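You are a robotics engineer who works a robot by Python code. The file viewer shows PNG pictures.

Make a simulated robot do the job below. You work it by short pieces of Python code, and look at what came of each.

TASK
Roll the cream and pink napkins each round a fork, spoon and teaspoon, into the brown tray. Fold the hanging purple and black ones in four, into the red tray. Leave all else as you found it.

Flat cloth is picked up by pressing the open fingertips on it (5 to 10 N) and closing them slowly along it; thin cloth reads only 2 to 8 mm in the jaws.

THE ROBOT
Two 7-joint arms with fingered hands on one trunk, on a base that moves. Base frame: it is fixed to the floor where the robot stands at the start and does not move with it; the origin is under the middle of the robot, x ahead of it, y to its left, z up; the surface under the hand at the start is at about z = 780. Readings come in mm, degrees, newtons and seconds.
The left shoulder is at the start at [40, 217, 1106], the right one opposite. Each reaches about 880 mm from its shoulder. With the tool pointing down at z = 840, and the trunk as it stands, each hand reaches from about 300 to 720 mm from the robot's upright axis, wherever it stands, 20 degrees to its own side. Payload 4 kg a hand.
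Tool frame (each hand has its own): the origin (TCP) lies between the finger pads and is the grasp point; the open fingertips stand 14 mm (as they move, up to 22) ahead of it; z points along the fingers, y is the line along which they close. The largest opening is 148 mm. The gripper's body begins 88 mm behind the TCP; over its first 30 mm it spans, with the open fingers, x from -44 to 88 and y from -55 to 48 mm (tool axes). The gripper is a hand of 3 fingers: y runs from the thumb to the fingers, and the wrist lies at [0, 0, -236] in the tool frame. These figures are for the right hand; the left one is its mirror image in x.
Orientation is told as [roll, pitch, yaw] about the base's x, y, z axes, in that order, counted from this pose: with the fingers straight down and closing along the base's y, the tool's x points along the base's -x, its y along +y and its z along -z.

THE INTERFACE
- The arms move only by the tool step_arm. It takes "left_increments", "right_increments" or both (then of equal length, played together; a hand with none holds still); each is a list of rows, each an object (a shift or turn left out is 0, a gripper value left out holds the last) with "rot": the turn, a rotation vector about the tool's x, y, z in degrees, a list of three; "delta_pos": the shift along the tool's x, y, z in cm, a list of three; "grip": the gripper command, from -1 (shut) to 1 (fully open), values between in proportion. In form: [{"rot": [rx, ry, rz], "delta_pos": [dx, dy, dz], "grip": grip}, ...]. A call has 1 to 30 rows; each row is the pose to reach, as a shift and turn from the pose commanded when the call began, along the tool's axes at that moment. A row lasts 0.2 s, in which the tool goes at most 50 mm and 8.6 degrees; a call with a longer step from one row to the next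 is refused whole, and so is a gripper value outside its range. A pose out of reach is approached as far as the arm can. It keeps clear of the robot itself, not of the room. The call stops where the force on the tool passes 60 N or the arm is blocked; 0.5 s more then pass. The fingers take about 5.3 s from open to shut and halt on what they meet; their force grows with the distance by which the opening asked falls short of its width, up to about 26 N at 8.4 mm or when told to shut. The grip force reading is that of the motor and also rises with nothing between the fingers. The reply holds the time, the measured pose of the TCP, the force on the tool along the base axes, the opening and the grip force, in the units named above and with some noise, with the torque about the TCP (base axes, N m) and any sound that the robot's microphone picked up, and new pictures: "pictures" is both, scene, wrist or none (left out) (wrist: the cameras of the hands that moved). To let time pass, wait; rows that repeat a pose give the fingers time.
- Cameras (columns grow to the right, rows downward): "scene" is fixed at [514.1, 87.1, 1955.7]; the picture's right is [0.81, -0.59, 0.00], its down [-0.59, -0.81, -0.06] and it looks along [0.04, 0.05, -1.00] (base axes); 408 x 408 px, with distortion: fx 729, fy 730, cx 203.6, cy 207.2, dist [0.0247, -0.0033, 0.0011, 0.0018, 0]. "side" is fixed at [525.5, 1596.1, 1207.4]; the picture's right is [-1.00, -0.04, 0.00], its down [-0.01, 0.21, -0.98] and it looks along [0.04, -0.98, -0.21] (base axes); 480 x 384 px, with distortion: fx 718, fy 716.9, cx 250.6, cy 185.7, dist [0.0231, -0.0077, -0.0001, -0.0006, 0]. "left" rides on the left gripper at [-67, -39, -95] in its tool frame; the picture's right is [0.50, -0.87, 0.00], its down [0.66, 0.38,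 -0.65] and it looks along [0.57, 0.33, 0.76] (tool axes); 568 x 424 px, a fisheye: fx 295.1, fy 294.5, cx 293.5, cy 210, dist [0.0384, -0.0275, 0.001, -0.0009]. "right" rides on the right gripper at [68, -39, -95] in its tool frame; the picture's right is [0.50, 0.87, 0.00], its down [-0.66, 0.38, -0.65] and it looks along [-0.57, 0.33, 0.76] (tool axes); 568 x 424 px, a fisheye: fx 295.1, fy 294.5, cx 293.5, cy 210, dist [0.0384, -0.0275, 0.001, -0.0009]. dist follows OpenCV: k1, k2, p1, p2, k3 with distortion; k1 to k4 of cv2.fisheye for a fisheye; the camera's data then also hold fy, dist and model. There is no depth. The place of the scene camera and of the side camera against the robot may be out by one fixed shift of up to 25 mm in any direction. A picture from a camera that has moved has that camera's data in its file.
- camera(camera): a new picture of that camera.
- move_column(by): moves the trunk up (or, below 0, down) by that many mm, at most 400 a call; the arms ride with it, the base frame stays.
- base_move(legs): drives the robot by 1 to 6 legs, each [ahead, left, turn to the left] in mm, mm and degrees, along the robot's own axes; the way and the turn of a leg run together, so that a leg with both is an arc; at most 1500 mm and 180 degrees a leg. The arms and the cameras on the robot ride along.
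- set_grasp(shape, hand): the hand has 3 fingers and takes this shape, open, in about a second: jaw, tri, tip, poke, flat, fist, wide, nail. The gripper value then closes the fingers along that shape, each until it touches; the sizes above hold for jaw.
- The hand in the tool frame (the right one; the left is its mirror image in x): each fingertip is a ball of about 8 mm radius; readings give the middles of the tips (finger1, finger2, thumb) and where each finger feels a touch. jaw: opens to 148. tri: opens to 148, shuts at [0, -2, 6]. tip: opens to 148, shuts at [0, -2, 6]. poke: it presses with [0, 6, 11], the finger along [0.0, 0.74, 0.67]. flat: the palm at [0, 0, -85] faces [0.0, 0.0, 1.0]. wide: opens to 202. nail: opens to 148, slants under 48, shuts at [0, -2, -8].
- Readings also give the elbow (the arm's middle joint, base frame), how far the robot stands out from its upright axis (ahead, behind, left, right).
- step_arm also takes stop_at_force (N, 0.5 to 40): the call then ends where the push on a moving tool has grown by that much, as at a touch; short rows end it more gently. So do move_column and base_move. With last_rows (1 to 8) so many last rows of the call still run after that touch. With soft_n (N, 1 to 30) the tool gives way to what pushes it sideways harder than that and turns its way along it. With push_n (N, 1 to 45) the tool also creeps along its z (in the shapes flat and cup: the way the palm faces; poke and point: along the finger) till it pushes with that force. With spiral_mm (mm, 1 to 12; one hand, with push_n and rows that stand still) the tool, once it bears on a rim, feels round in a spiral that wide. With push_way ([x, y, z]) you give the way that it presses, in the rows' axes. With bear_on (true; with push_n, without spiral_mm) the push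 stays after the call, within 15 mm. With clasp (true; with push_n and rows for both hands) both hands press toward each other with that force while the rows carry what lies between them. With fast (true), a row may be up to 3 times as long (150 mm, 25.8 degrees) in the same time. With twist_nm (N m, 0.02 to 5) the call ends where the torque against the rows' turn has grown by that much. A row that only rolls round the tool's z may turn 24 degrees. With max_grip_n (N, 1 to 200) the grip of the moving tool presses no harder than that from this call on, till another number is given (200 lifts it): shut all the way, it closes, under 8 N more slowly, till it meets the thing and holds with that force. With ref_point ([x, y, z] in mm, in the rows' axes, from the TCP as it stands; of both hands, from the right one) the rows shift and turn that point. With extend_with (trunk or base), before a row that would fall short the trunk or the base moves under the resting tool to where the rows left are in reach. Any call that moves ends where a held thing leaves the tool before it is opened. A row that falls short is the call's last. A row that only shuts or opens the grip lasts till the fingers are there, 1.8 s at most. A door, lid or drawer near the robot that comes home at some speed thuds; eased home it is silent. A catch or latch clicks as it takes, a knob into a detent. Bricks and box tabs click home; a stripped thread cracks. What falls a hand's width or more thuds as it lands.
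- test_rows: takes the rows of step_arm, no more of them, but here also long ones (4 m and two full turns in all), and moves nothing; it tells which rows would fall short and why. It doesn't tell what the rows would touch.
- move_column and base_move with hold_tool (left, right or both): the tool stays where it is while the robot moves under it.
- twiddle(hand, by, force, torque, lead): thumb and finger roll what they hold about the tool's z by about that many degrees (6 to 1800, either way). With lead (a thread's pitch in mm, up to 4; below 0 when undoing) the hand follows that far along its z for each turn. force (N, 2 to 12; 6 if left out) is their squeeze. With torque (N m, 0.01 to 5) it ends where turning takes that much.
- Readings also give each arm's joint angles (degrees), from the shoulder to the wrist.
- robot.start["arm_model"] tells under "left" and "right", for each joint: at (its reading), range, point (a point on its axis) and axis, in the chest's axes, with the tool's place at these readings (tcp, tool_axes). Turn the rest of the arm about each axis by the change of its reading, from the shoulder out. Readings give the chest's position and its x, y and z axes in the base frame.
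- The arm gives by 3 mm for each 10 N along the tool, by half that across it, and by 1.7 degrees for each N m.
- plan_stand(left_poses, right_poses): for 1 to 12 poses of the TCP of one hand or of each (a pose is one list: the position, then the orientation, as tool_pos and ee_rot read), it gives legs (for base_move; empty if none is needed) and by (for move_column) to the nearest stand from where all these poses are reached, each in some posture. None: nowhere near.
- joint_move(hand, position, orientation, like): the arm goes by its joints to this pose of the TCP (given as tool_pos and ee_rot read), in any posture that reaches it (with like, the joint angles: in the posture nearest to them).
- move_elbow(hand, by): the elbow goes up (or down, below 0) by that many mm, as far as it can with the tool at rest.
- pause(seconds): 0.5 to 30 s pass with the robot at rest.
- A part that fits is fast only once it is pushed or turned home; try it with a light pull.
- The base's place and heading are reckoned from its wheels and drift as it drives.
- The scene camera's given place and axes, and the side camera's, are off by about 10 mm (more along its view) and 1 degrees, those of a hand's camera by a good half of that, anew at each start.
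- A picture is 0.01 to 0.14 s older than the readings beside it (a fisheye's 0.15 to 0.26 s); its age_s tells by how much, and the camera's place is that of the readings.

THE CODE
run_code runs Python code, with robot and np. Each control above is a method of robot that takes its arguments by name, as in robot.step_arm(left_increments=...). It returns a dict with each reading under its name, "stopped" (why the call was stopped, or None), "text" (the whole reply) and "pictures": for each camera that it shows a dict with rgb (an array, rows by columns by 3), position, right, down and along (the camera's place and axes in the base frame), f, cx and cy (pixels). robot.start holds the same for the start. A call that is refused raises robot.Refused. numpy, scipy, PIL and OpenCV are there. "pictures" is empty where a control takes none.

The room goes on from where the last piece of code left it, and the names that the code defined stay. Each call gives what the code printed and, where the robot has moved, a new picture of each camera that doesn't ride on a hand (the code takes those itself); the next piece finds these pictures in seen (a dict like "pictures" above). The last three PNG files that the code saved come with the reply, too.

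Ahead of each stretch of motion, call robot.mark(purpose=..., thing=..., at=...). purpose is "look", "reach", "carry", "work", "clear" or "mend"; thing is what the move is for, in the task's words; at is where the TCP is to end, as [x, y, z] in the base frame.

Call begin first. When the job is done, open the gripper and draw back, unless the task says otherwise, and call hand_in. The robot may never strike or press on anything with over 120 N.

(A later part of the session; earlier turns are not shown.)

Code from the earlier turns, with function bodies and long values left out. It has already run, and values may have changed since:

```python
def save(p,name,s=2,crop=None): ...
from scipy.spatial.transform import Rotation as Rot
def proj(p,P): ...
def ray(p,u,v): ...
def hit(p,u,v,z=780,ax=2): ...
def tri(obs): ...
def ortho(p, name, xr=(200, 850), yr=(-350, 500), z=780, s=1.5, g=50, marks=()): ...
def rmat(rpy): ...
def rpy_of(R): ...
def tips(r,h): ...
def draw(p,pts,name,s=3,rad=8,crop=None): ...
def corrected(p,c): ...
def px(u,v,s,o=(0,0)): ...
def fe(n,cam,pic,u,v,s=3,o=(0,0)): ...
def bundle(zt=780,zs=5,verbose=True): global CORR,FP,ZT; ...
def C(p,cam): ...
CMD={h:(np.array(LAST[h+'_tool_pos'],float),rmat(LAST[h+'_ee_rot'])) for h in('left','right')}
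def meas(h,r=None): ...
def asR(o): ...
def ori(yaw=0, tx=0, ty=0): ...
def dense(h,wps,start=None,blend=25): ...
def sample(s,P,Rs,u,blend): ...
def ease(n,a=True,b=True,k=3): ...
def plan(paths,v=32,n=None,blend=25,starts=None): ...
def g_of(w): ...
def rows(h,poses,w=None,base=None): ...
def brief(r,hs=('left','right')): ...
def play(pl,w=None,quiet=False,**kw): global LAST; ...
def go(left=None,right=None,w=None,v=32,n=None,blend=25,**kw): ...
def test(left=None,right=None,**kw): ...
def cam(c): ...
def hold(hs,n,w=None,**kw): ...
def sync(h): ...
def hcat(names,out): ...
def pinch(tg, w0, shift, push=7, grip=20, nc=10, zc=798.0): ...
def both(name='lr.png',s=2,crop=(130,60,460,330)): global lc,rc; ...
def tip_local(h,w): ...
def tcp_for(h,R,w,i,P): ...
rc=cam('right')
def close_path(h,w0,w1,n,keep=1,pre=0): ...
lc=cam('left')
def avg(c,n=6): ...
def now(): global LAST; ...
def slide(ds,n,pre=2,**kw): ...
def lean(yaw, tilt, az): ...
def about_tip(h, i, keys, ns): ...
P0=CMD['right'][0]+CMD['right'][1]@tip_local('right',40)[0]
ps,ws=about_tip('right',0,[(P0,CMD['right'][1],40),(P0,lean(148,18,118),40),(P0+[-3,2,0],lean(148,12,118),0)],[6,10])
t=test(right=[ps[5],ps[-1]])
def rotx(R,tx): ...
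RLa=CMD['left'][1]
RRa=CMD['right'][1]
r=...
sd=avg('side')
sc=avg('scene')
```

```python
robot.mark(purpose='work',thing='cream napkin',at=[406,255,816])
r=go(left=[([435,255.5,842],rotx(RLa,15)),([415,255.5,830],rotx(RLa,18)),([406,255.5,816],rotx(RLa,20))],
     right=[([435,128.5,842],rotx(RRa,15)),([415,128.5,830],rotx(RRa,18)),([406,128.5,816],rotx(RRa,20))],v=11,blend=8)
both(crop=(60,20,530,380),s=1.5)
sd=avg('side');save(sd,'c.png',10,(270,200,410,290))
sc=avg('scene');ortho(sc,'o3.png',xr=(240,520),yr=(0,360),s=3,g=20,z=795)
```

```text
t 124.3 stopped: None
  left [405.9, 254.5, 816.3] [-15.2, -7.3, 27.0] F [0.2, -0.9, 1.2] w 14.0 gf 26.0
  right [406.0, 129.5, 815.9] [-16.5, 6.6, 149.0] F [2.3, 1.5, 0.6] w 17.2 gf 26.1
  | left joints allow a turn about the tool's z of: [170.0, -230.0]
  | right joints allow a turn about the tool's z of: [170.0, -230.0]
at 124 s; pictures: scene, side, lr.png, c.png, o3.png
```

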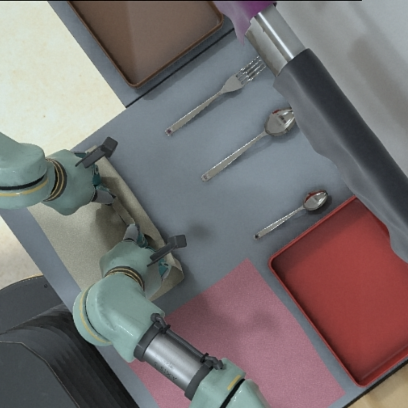

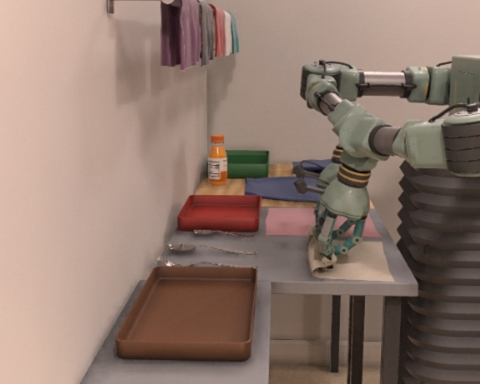

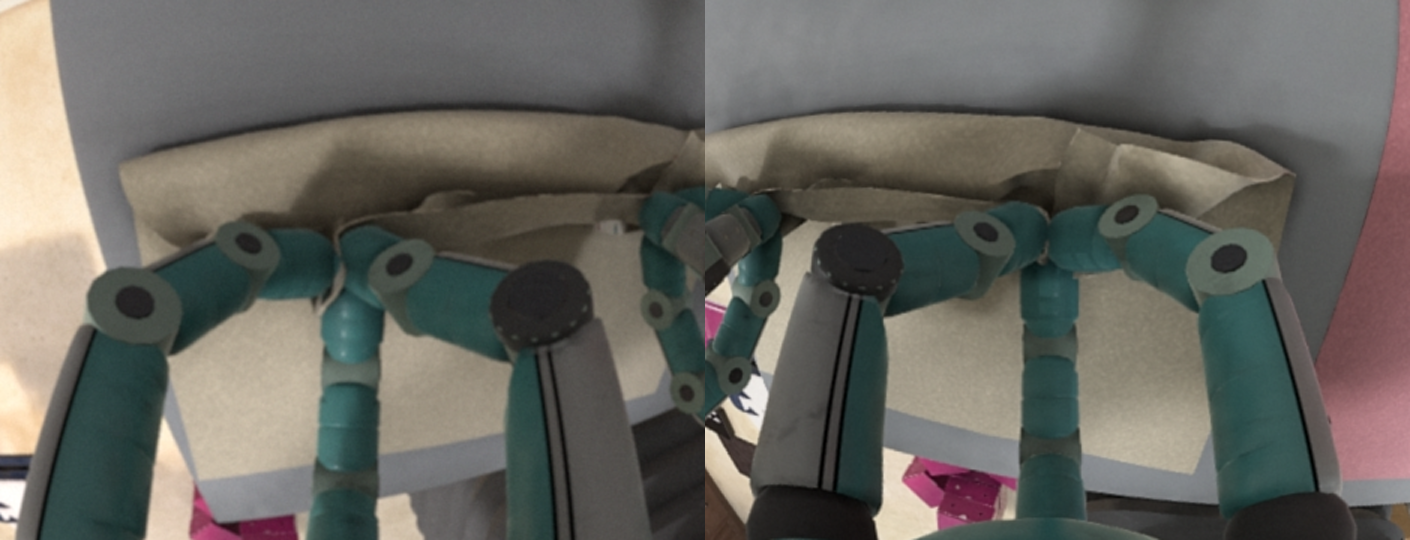

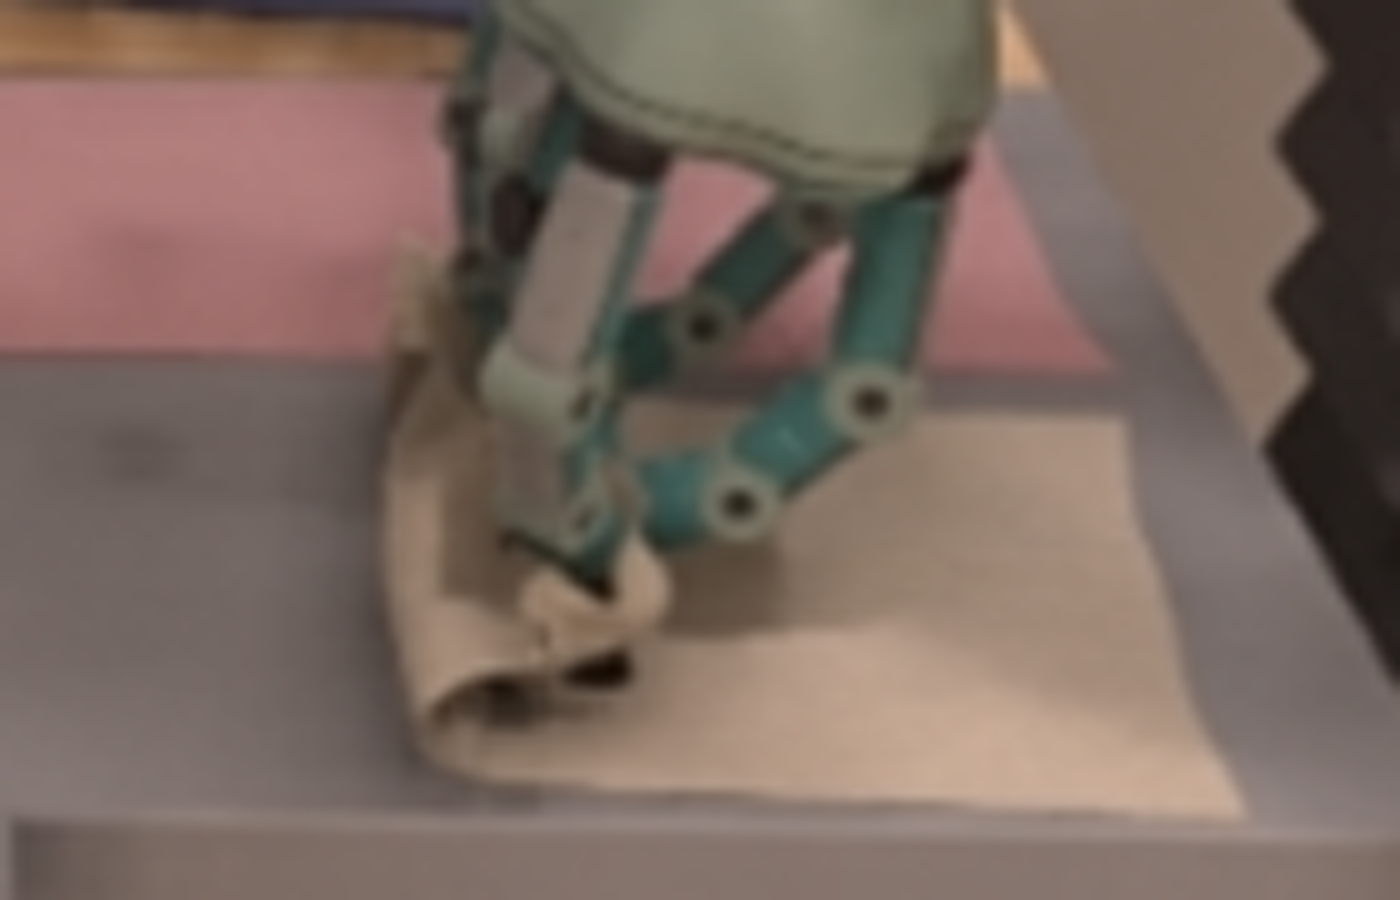

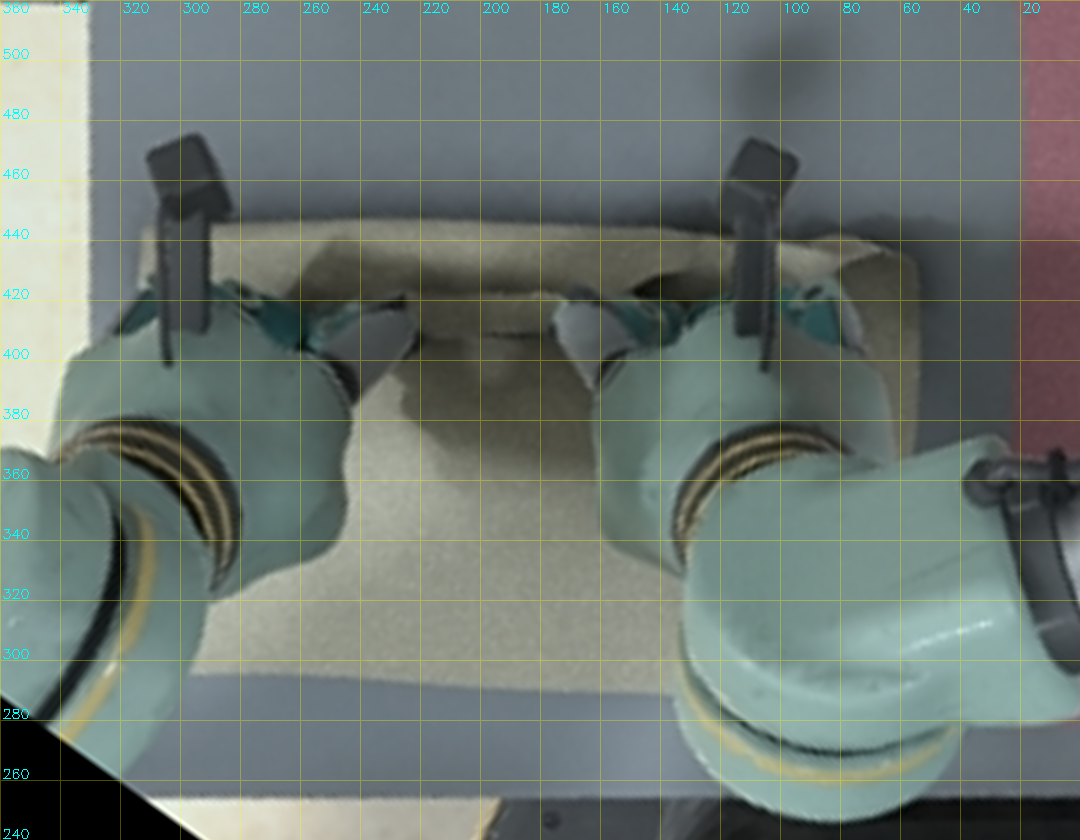

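```python
robot.mark(purpose='work',thing='cream napkin',at=[401,255,812])
r=go(left=[([401,255.5,812],rotx(RLa,28))],right=[([401,128.5,812],rotx(RRa,28))],v=14,quiet=True)
robot.mark(purpose='clear',thing='cream napkin',at=[350,285,850])
r=hold(['left','right'],1,{'left':26,'right':26},quiet=True)
L=[([390,262,818],rotx(RLa,26)),([365,280,848],rotx(RLa,10))];Rr=[([390,122,818],rotx(RRa,26)),([365,100,848],rotx(RRa,10))]
r=go(left=L,right=Rr,v=16,blend=8)
both(crop=(60,20,530,380),s=1.5)
sd=avg('side');save(sd,'c.png',10,(270,200,410,290))
sc=avg('scene');ortho(sc,'o3.png',xr=(240,520),yr=(0,360),s=3,g=20,z=795)
```

```text
t 129.3 stopped: None
  left [364.5, 278.9, 847.9] [-10.8, 1.4, 27.0] F [0.4, 0.2, 0.1] w 26.5 gf 0.0
  right [364.9, 100.4, 847.4] [-11.4, -1.7, 149.1] F [0.8, 0.0, -0.6] w 25.2 gf 0.1
  | left joints allow a turn about the tool's z of: [150.0, -240.0]
  | right joints allow a turn about the tool's z of: [180.0, -210.0]
at 130 s; pictures: scene, side, lr.png, c.png, o3.png
```

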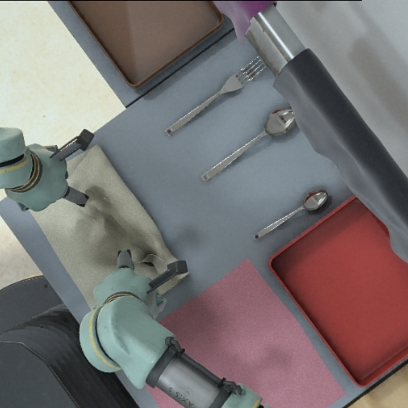

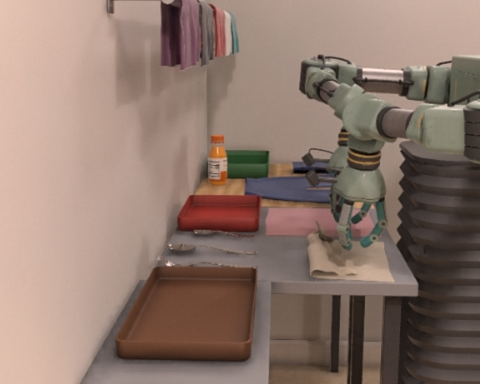

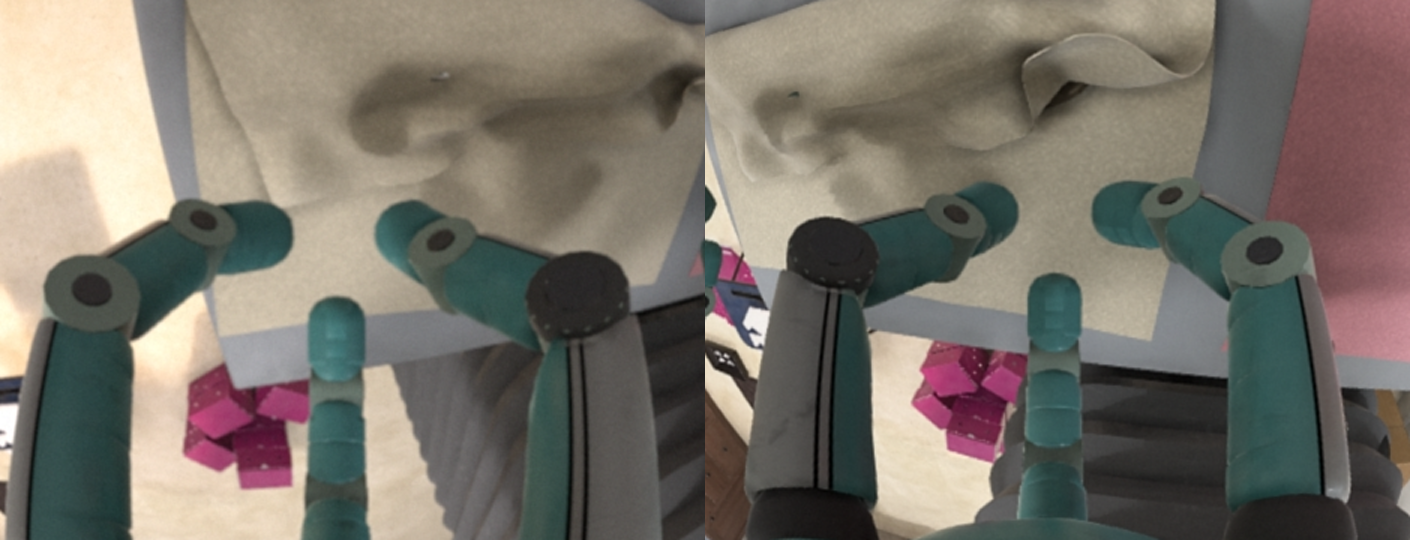

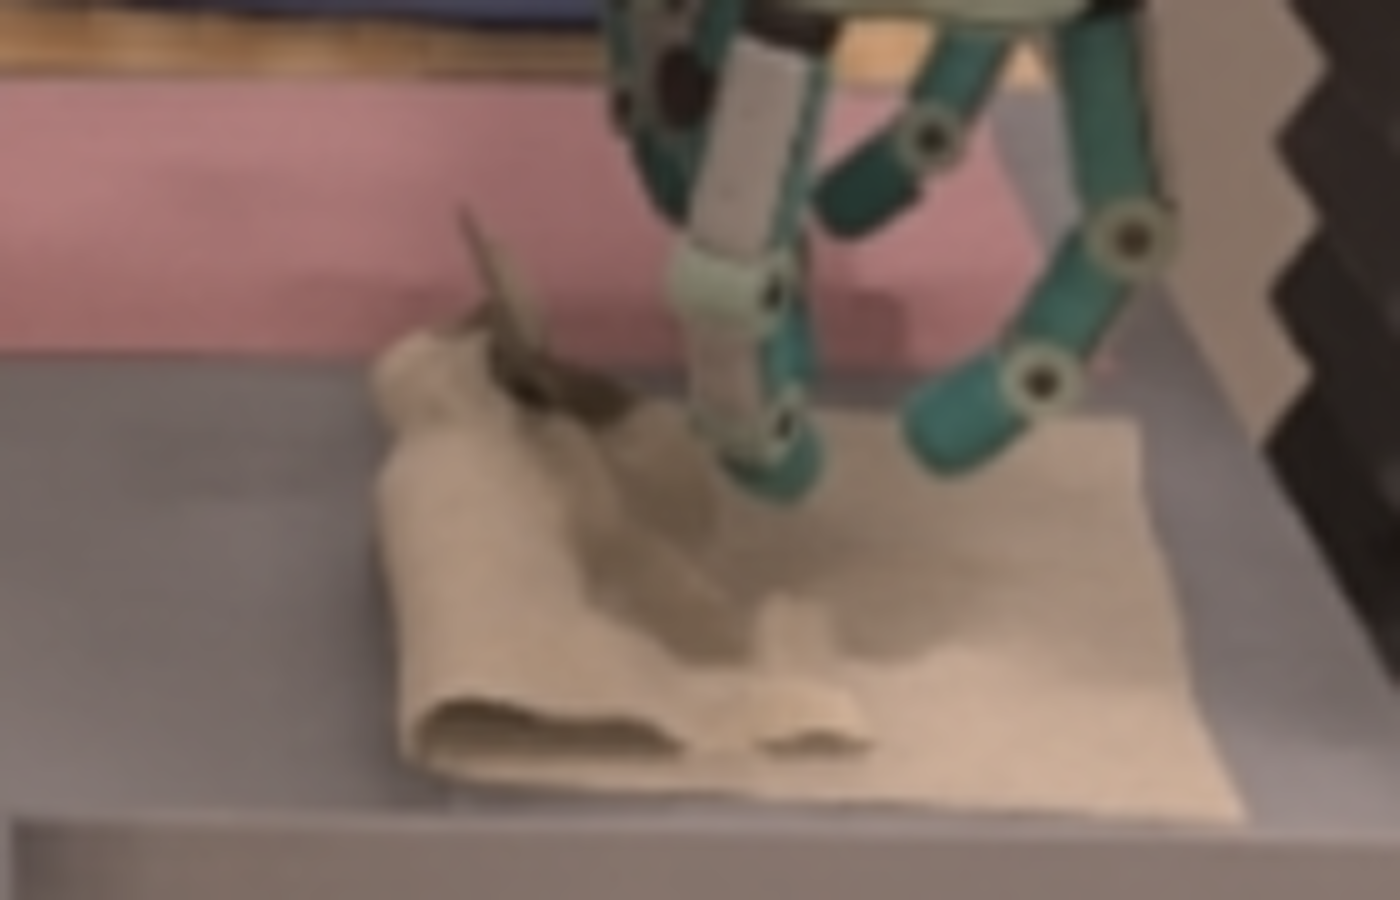

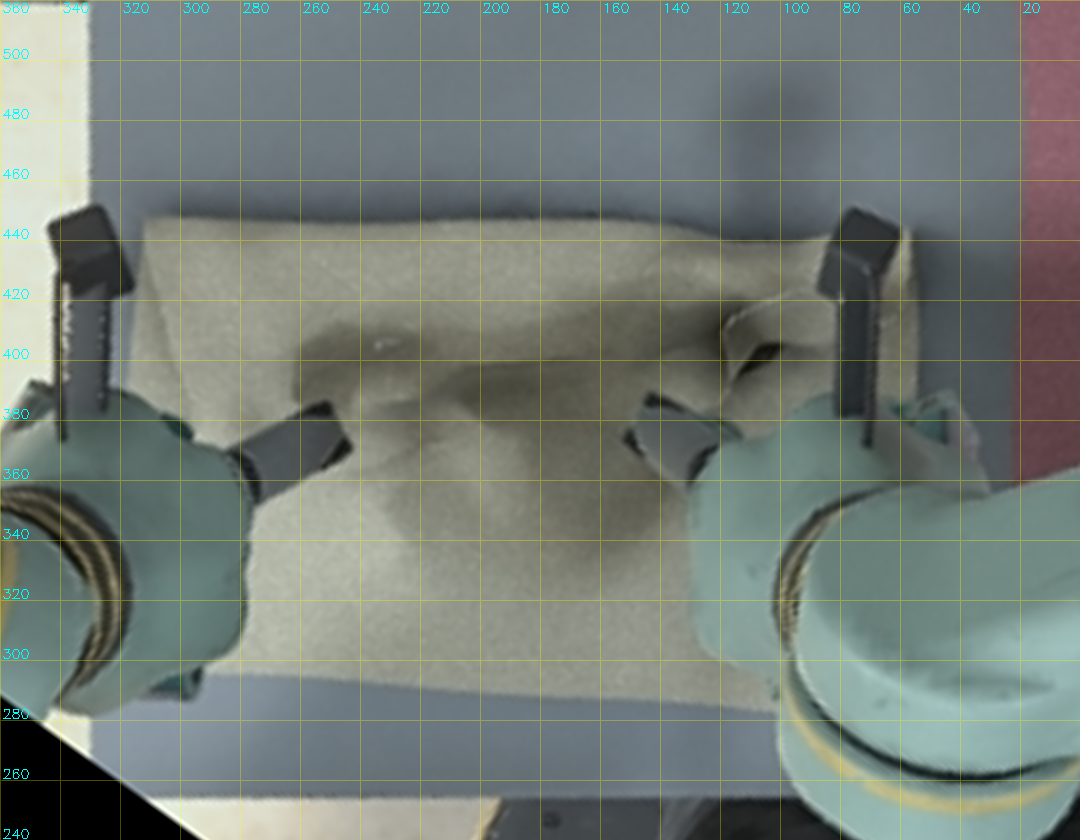

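```python
ortho(sc,None)
print(hit(sd,*px(1243,820,10,(270,200)),782),hit(sd,*px(1140,420,10,(270,200)),782))
RL2=lean(100,22,-50);RR2=lean(80,22,50)
pl_=tcp_for('left',RL2,40,0,[298,318,797]);pr_=tcp_for('right',RR2,40,0,[288,64,797])
print(pl_,pr_,(tip_local('left',40)@RL2.T).round(),(tip_local('right',40)@RR2.T).round())
L=[(pl_+[0,0,20],RL2),(pl_,RL2)];Rr=[(pr_+[0,0,20],RR2),(pr_,RR2)]
t=test(left=L+[(pl_+[22,-27,-7],RL2),([400,290,872],RL2),([465,290,808],rotx(RL2,-35))],right=Rr+[(pr_+[22,27,-7],RR2),([400,85,872],RR2),([465,85,808],rotx(RR2,-35))])
```

```text
[295.43043405 339.23002062 782.        ] [276.38426791  73.08809762 782.        ]
[313.063861   300.0481369  812.93947748] [303.063861    81.9518631  812.93947748] [[-15.  18. -16.]
 [ -9. -27.  -0.]
 [ 28.   4.  -0.]] [[-15. -18. -16.]
 [ -9.  27.  -0.]
 [ 28.  -4.  -0.]]
every row is in reach
left fingertips at the last pose, as now bent (base frame): [[447.0, 303.0, 803.0], [459.0, 269.0, 810.0], [482.0, 292.0, 794.0]]
right fingertips at the last pose, as now bent (base frame): [[447.0, 73.0, 803.0], [458.0, 107.0, 810.0], [481.0, 83.0, 794.0]]
at 130 s; pictures: scene, side
```

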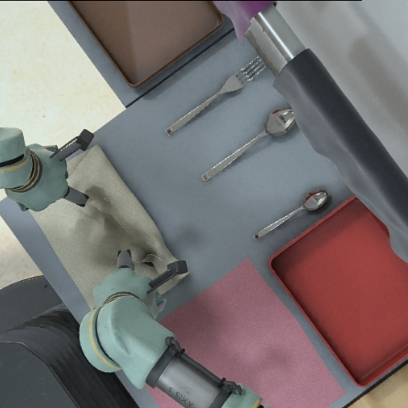

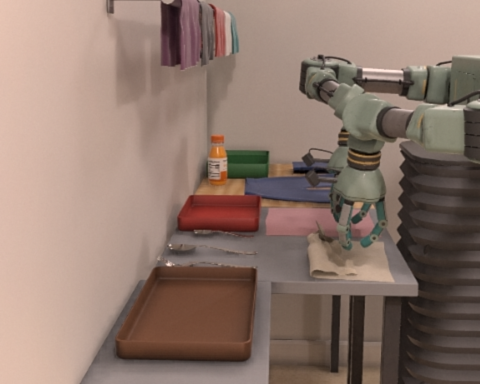

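```python
cl=hit(lc,*px(222,337,1.5,(60,20)),782);cr=hit(rc,*px(1150-705,341,1.5,(60,20)),782);print(cl,cr)
pl_=tcp_for('left',RL2,40,0,[cl[0]+5,cl[1]-6,797]);pr_=tcp_for('right',RR2,40,0,[cr[0]+5,cr[1]+6,797])
robot.mark(purpose='reach',thing='cream napkin',at=pl_.tolist())
r=go(left=[(pl_+[0,0,20],RL2),(pl_,RL2)],right=[(pr_+[0,0,20],RR2),(pr_,RR2)],w={'left':40,'right':40},v=30,blend=10)
both(crop=(60,20,530,380),s=1.5)
ortho(lc,'o1.png',xr=(250,420),yr=(220,350),s=5,g=10,z=782,marks=tips(r,'left'));ortho(rc,'o2.png',xr=(250,420),yr=(20,150),s=5,g=10,z=782,marks=tips(r,'right'))
hcat(['o1.png','o2.png'],'o.png');both(crop=(60,20,530,380),s=1.5)
sc=avg('scene');ortho(sc,'o3.png',xr=(240,520),yr=(0,360),s=3,g=20,z=790)
```

```text
[293.13972519 329.0724176  782.        ] [275.68093681  62.69153773 782.        ]
t 133.7 stopped: None
  left [313.2, 304.5, 812.4] [-11.5, 18.9, 98.2] F [0.3, 0.7, 1.0] w 39.3 gf 0.1
  right [295.0, 87.7, 812.7] [-11.3, -18.9, 81.8] F [2.2, -0.2, -0.3] w 38.7 gf 0.1
  | left joints allow a turn about the tool's z of: [220.0, -120.0]
  | right joints allow a turn about the tool's z of: [70.0, -190.0]
at 135 s; pictures: scene, side, o.png, lr.png, o3.png
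```

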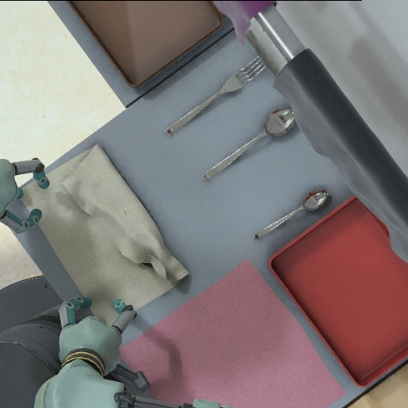

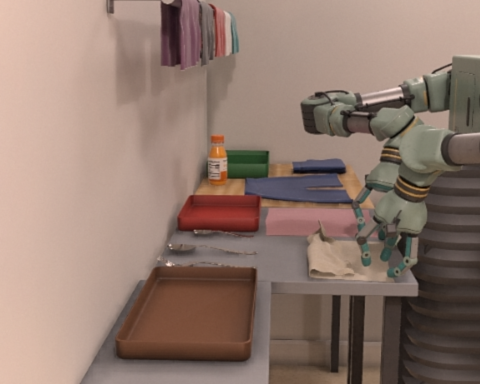

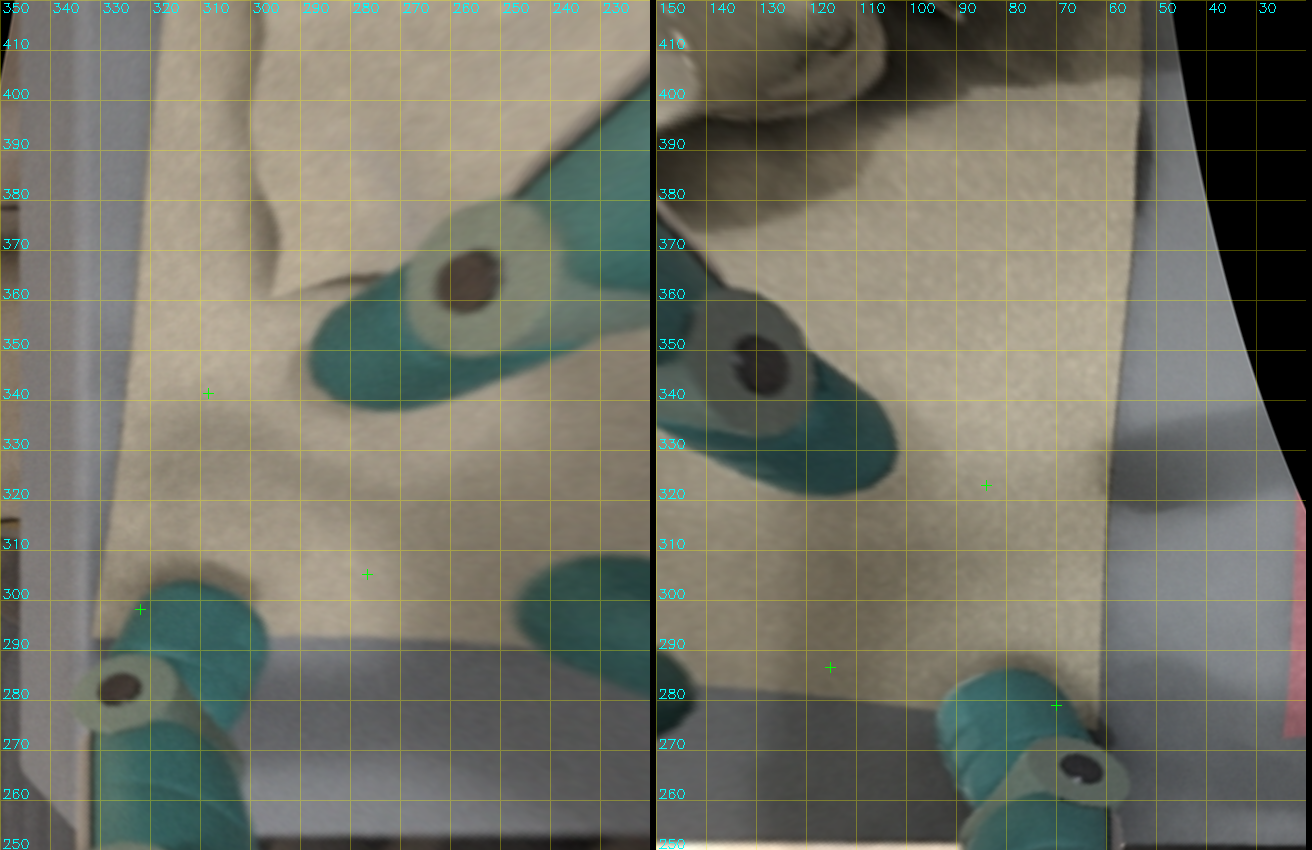

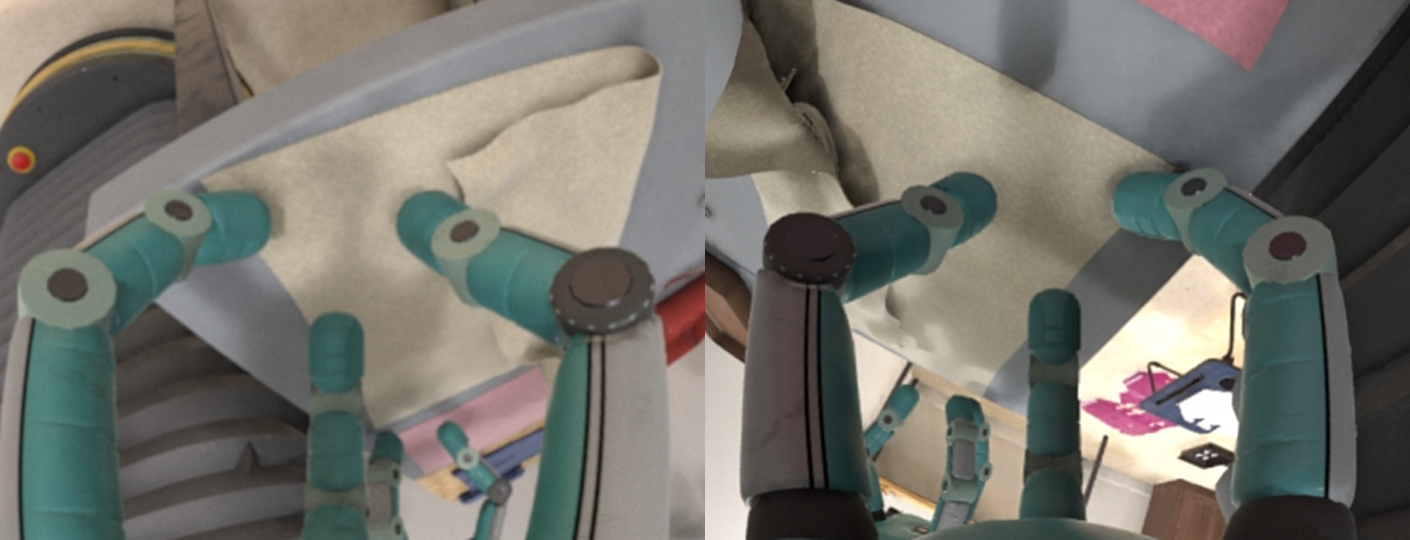

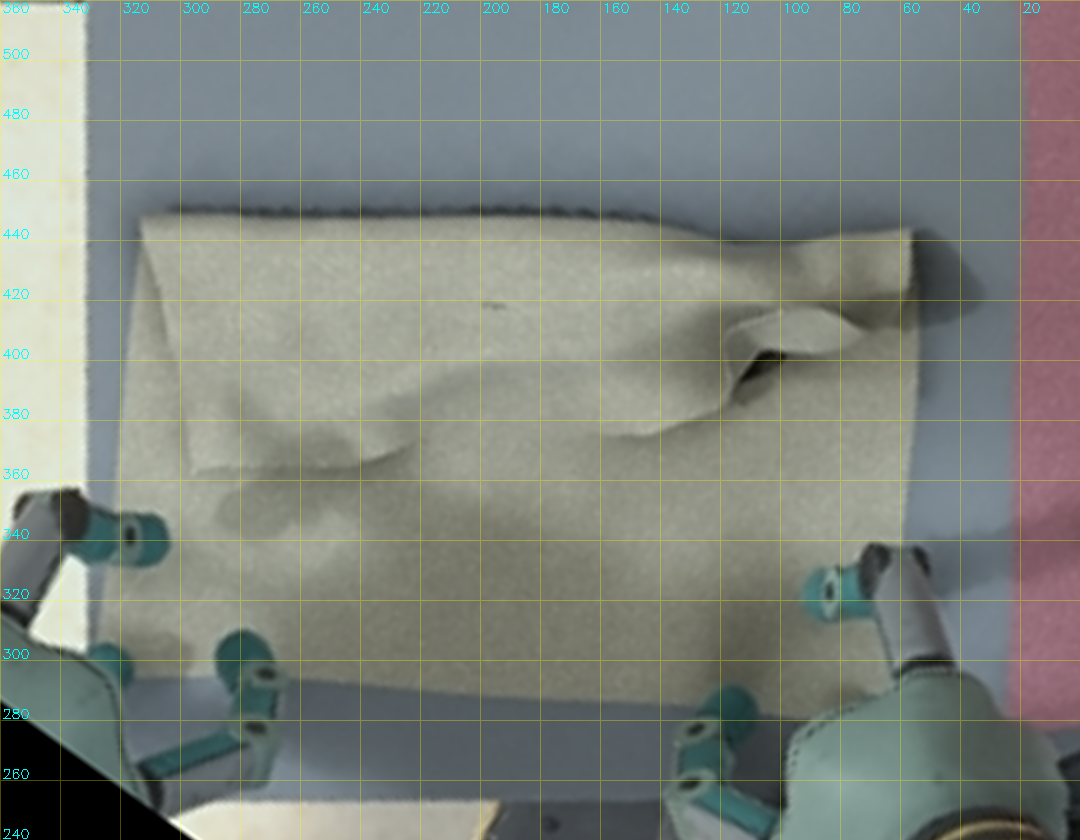

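```python
pl_=CMD['left'][0]+[0,1,-6.5];pr_=CMD['right'][0]+[1.5,-1,-6.5]
robot.mark(purpose='work',thing='cream napkin',at=(pl_+[23,-28,0]).tolist())
r=go(left=[(pl_,RL2)],right=[(pr_,RR2)],n=3,blend=3,quiet=True)
r=slide({'left':[23,-28,0],'right':[23,28,0]},10,pre=1,push_n=3)
print(tips(r,'left').round(1),tips(r,'right').round(1))
both()
sd=avg('side');save(sd,'c.png',10,(290,200,430,290))
sc=avg('scene');ortho(sc,'o3.png',xr=(240,520),yr=(0,360),s=3,g=20,z=790)
```

```text
t 139.0 stopped: None
  left [335.8, 277.4, 806.6] [-11.5, 18.9, 98.1] F [-0.1, 0.4, 0.7] w 39.3 gf 0.1
  right [320.1, 115.2, 804.8] [-11.2, -18.8, 81.8] F [1.2, -0.2, 1.1] w 39.3 gf 0.1
  | left joints allow a turn about the tool's z of: [230.0, -120.0]
  | right joints allow a turn about the tool's z of: [70.0, -190.0]
[[320.8 294.9 790.6]
 [327.7 249.6 806.2]
 [364.1 281.3 805.7]] [[303.7  96.8 788.9]
 [311.7 142.8 803.9]
 [348.2 111.6 804.1]]
at 140 s; pictures: scene, side, lr.png, c.png, o3.png
```

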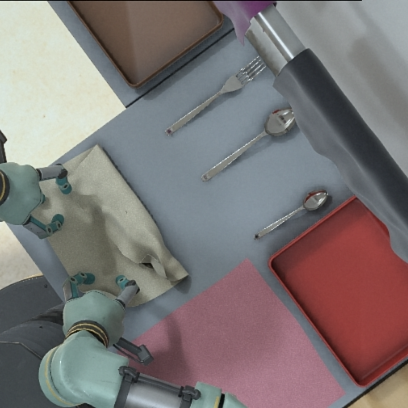

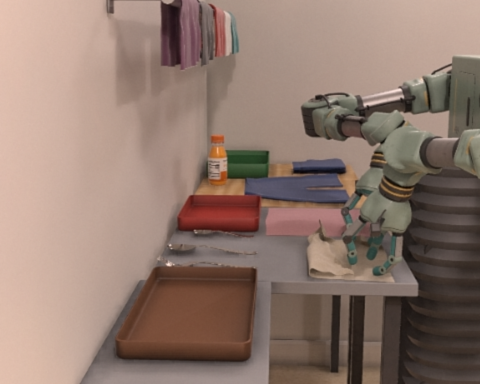

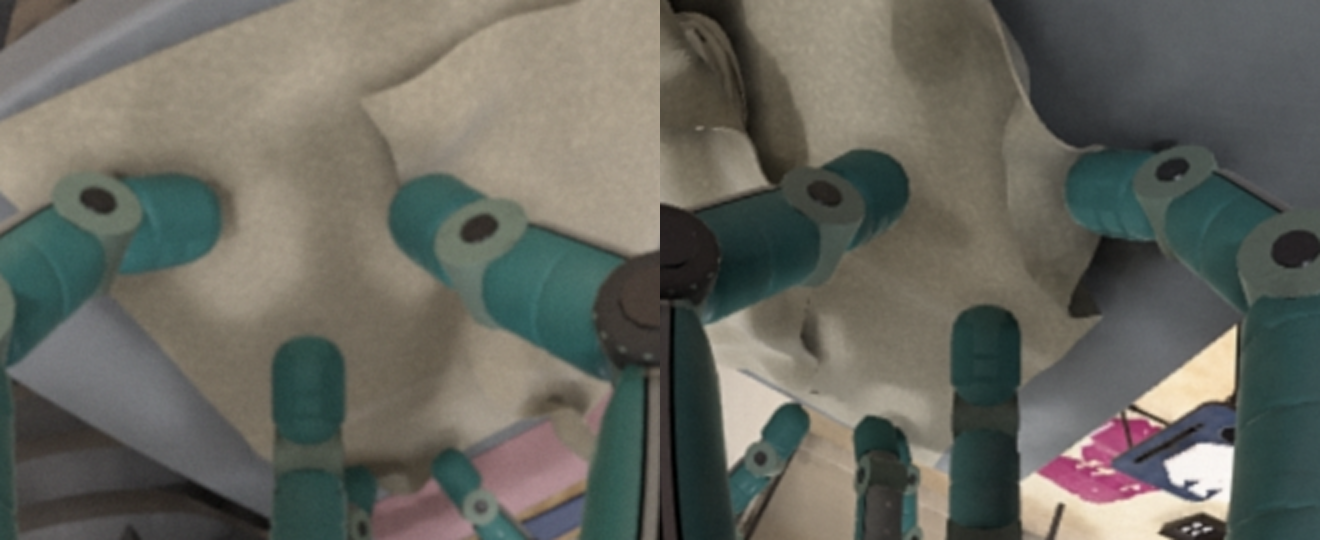

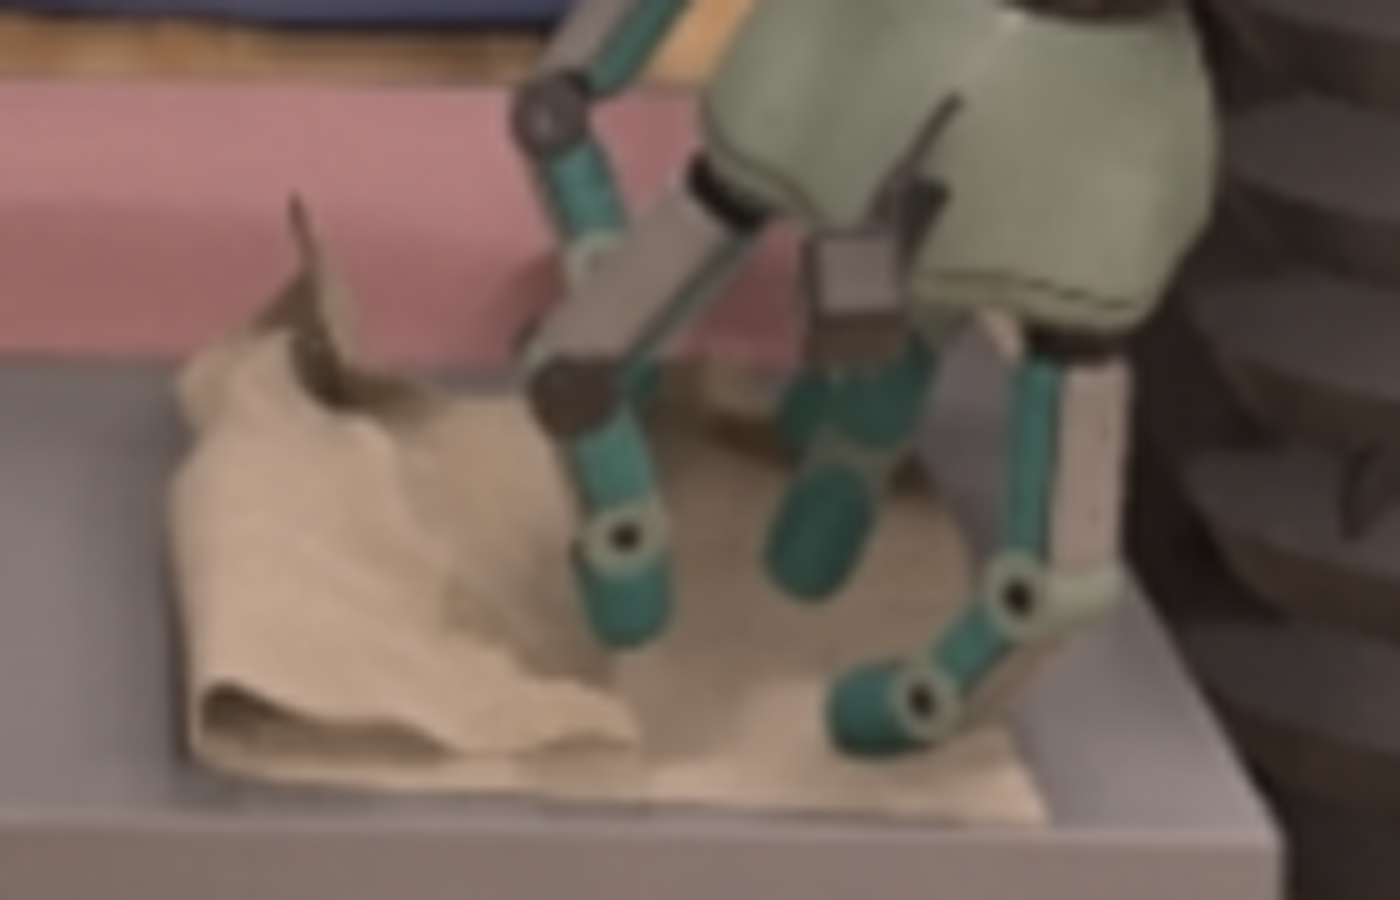

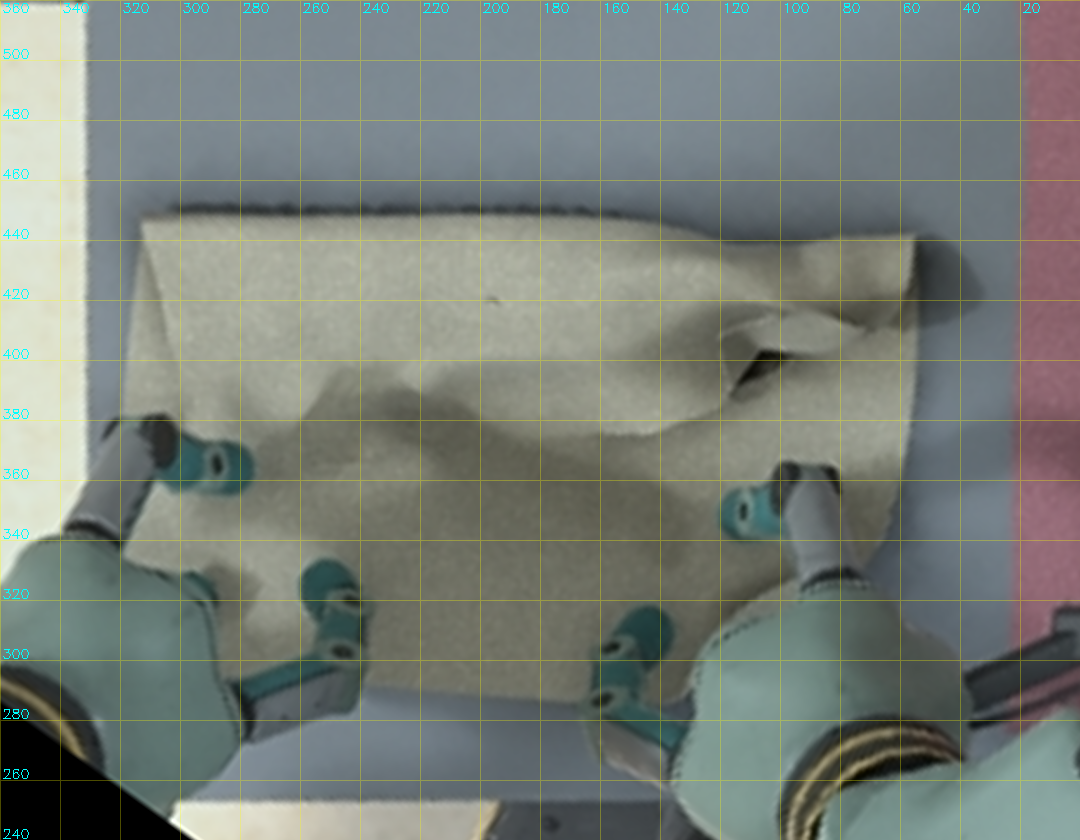

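```python
pl_=tcp_for('left',RL2,40,0,[299,323,789.5])
robot.mark(purpose='mend',thing='cream napkin',at=pl_.tolist())
r=go(left=[(CMD['left'][0]+[-3,3,9],RL2),(pl_+[0,0,9],RL2),(pl_,RL2)],v=16,blend=5,quiet=True)
print(tips(r,'left').round(1),r['left_ft_force'])
r=slide({'left':[13,-33,0]},10,pre=3,push_n=5)
print(tips(r,'left').round(1))
both()
sd=avg('side');save(sd,'c.png',10,(290,200,430,290))
```

```text
[[299.1 322.3 790.1]
 [306.  277.  805.7]
 [342.4 308.7 805.2]] [0.4, 0.1, 1.4]
t 144.9 stopped: None
  left [327.1, 272.5, 805.5] [-11.5, 18.9, 98.2] F [0.1, 0.6, 0.7] w 39.3 gf 0.1
  | left joints allow a turn about the tool's z of: [230.0, -120.0]
[[312.1 290.  789.5]
 [319.  244.7 805.1]
 [355.4 276.5 804.6]]
at 145 s; pictures: scene, side, lr.png, c.png
```

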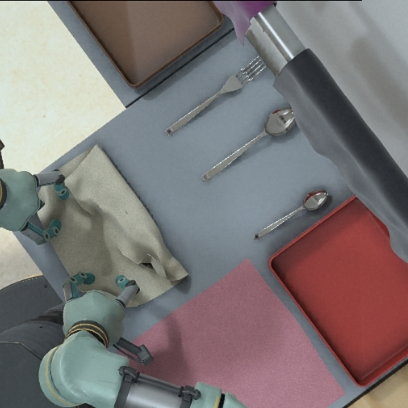

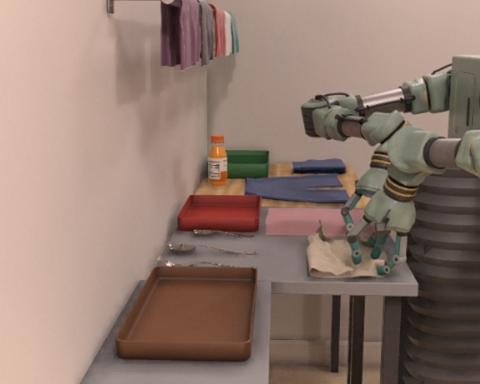

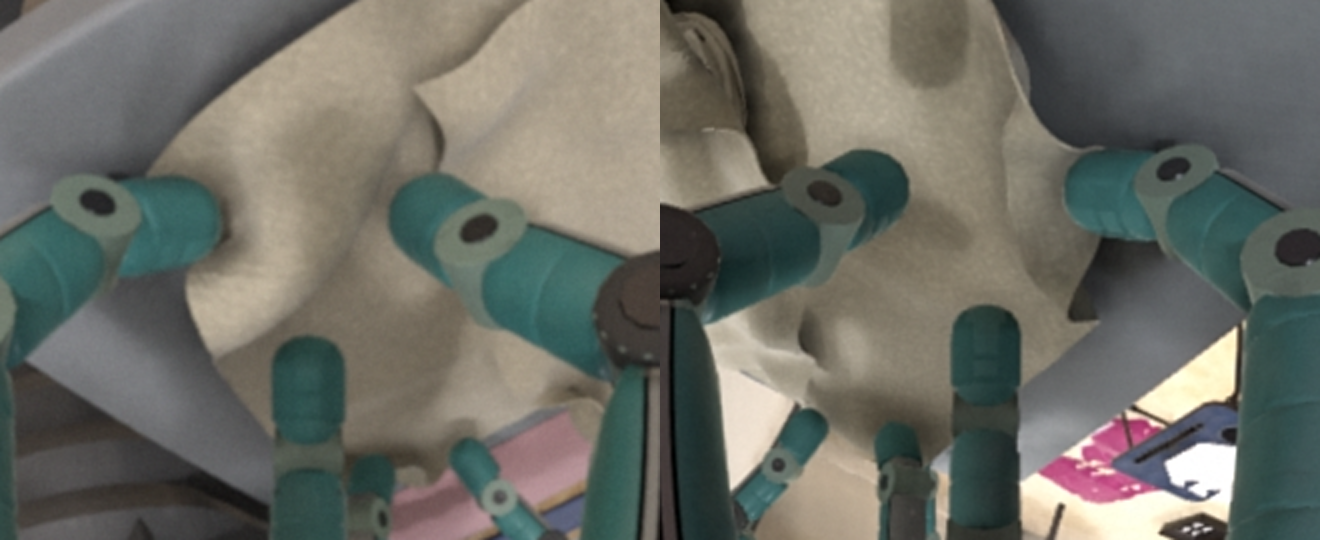

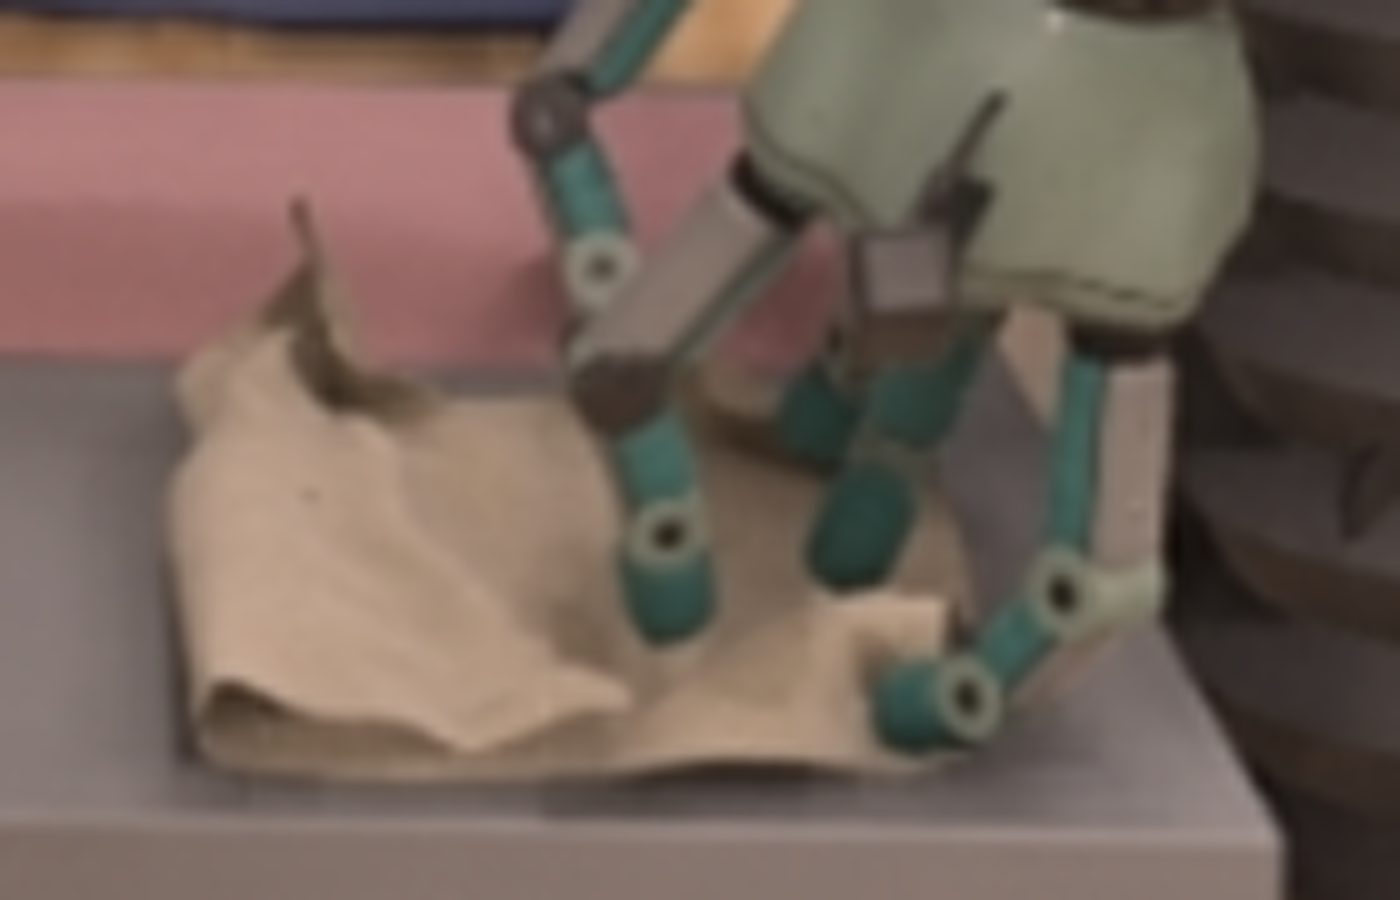

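```python
robot.mark(purpose='work',thing='cream napkin',at=[316,283,797])
PL=tips(r,'left')[0];PR=tips(r,'right')[0];PL[2]=789.8;PR[2]=789.5
a=about_tip('left',0,[(PL,CMD['left'][1],40),(PL+[1,-2,0],lean(90,12,-60),0)],[11])
b=about_tip('right',0,[(PR,CMD['right'][1],40),(PR+[1,1,0],lean(80,12,50),0)],[11])
r=play({'left':a[0]+[a[0][-1]]*2,'right':b[0]+[b[0][-1]]*2},{'left':a[1]+[0,0],'right':b[1]+[0,0]})
print(tips(r,'left').round(1),tips(r,'right').round(1))
both()
sd=avg('side');save(sd,'c.png',10,(290,200,430,290))
```

```text
t 148.1 stopped: None
  left [315.6, 282.3, 797.6] [-5.8, 10.6, 89.2] F [1.0, -0.8, 0.6] w 14.8 gf 26.4
  right [310.1, 102.9, 796.5] [-6.2, -10.5, 80.6] F [1.2, 0.3, 0.1] w 3.1 gf 25.9
  | left joints allow a turn about the tool's z of: [220.0, -140.0]
  | right joints allow a turn about the tool's z of: [90.0, -240.0]
[[310.2 287.5 793.7]
 [316.9 275.2 797.9]
 [323.9 281.8 796.8]] [[307.9  97.9 791.3]
 [310.4 107.5 791.7]
 [318.  101.9 793.2]]
at 148 s; pictures: scene, side, lr.png, c.png
```

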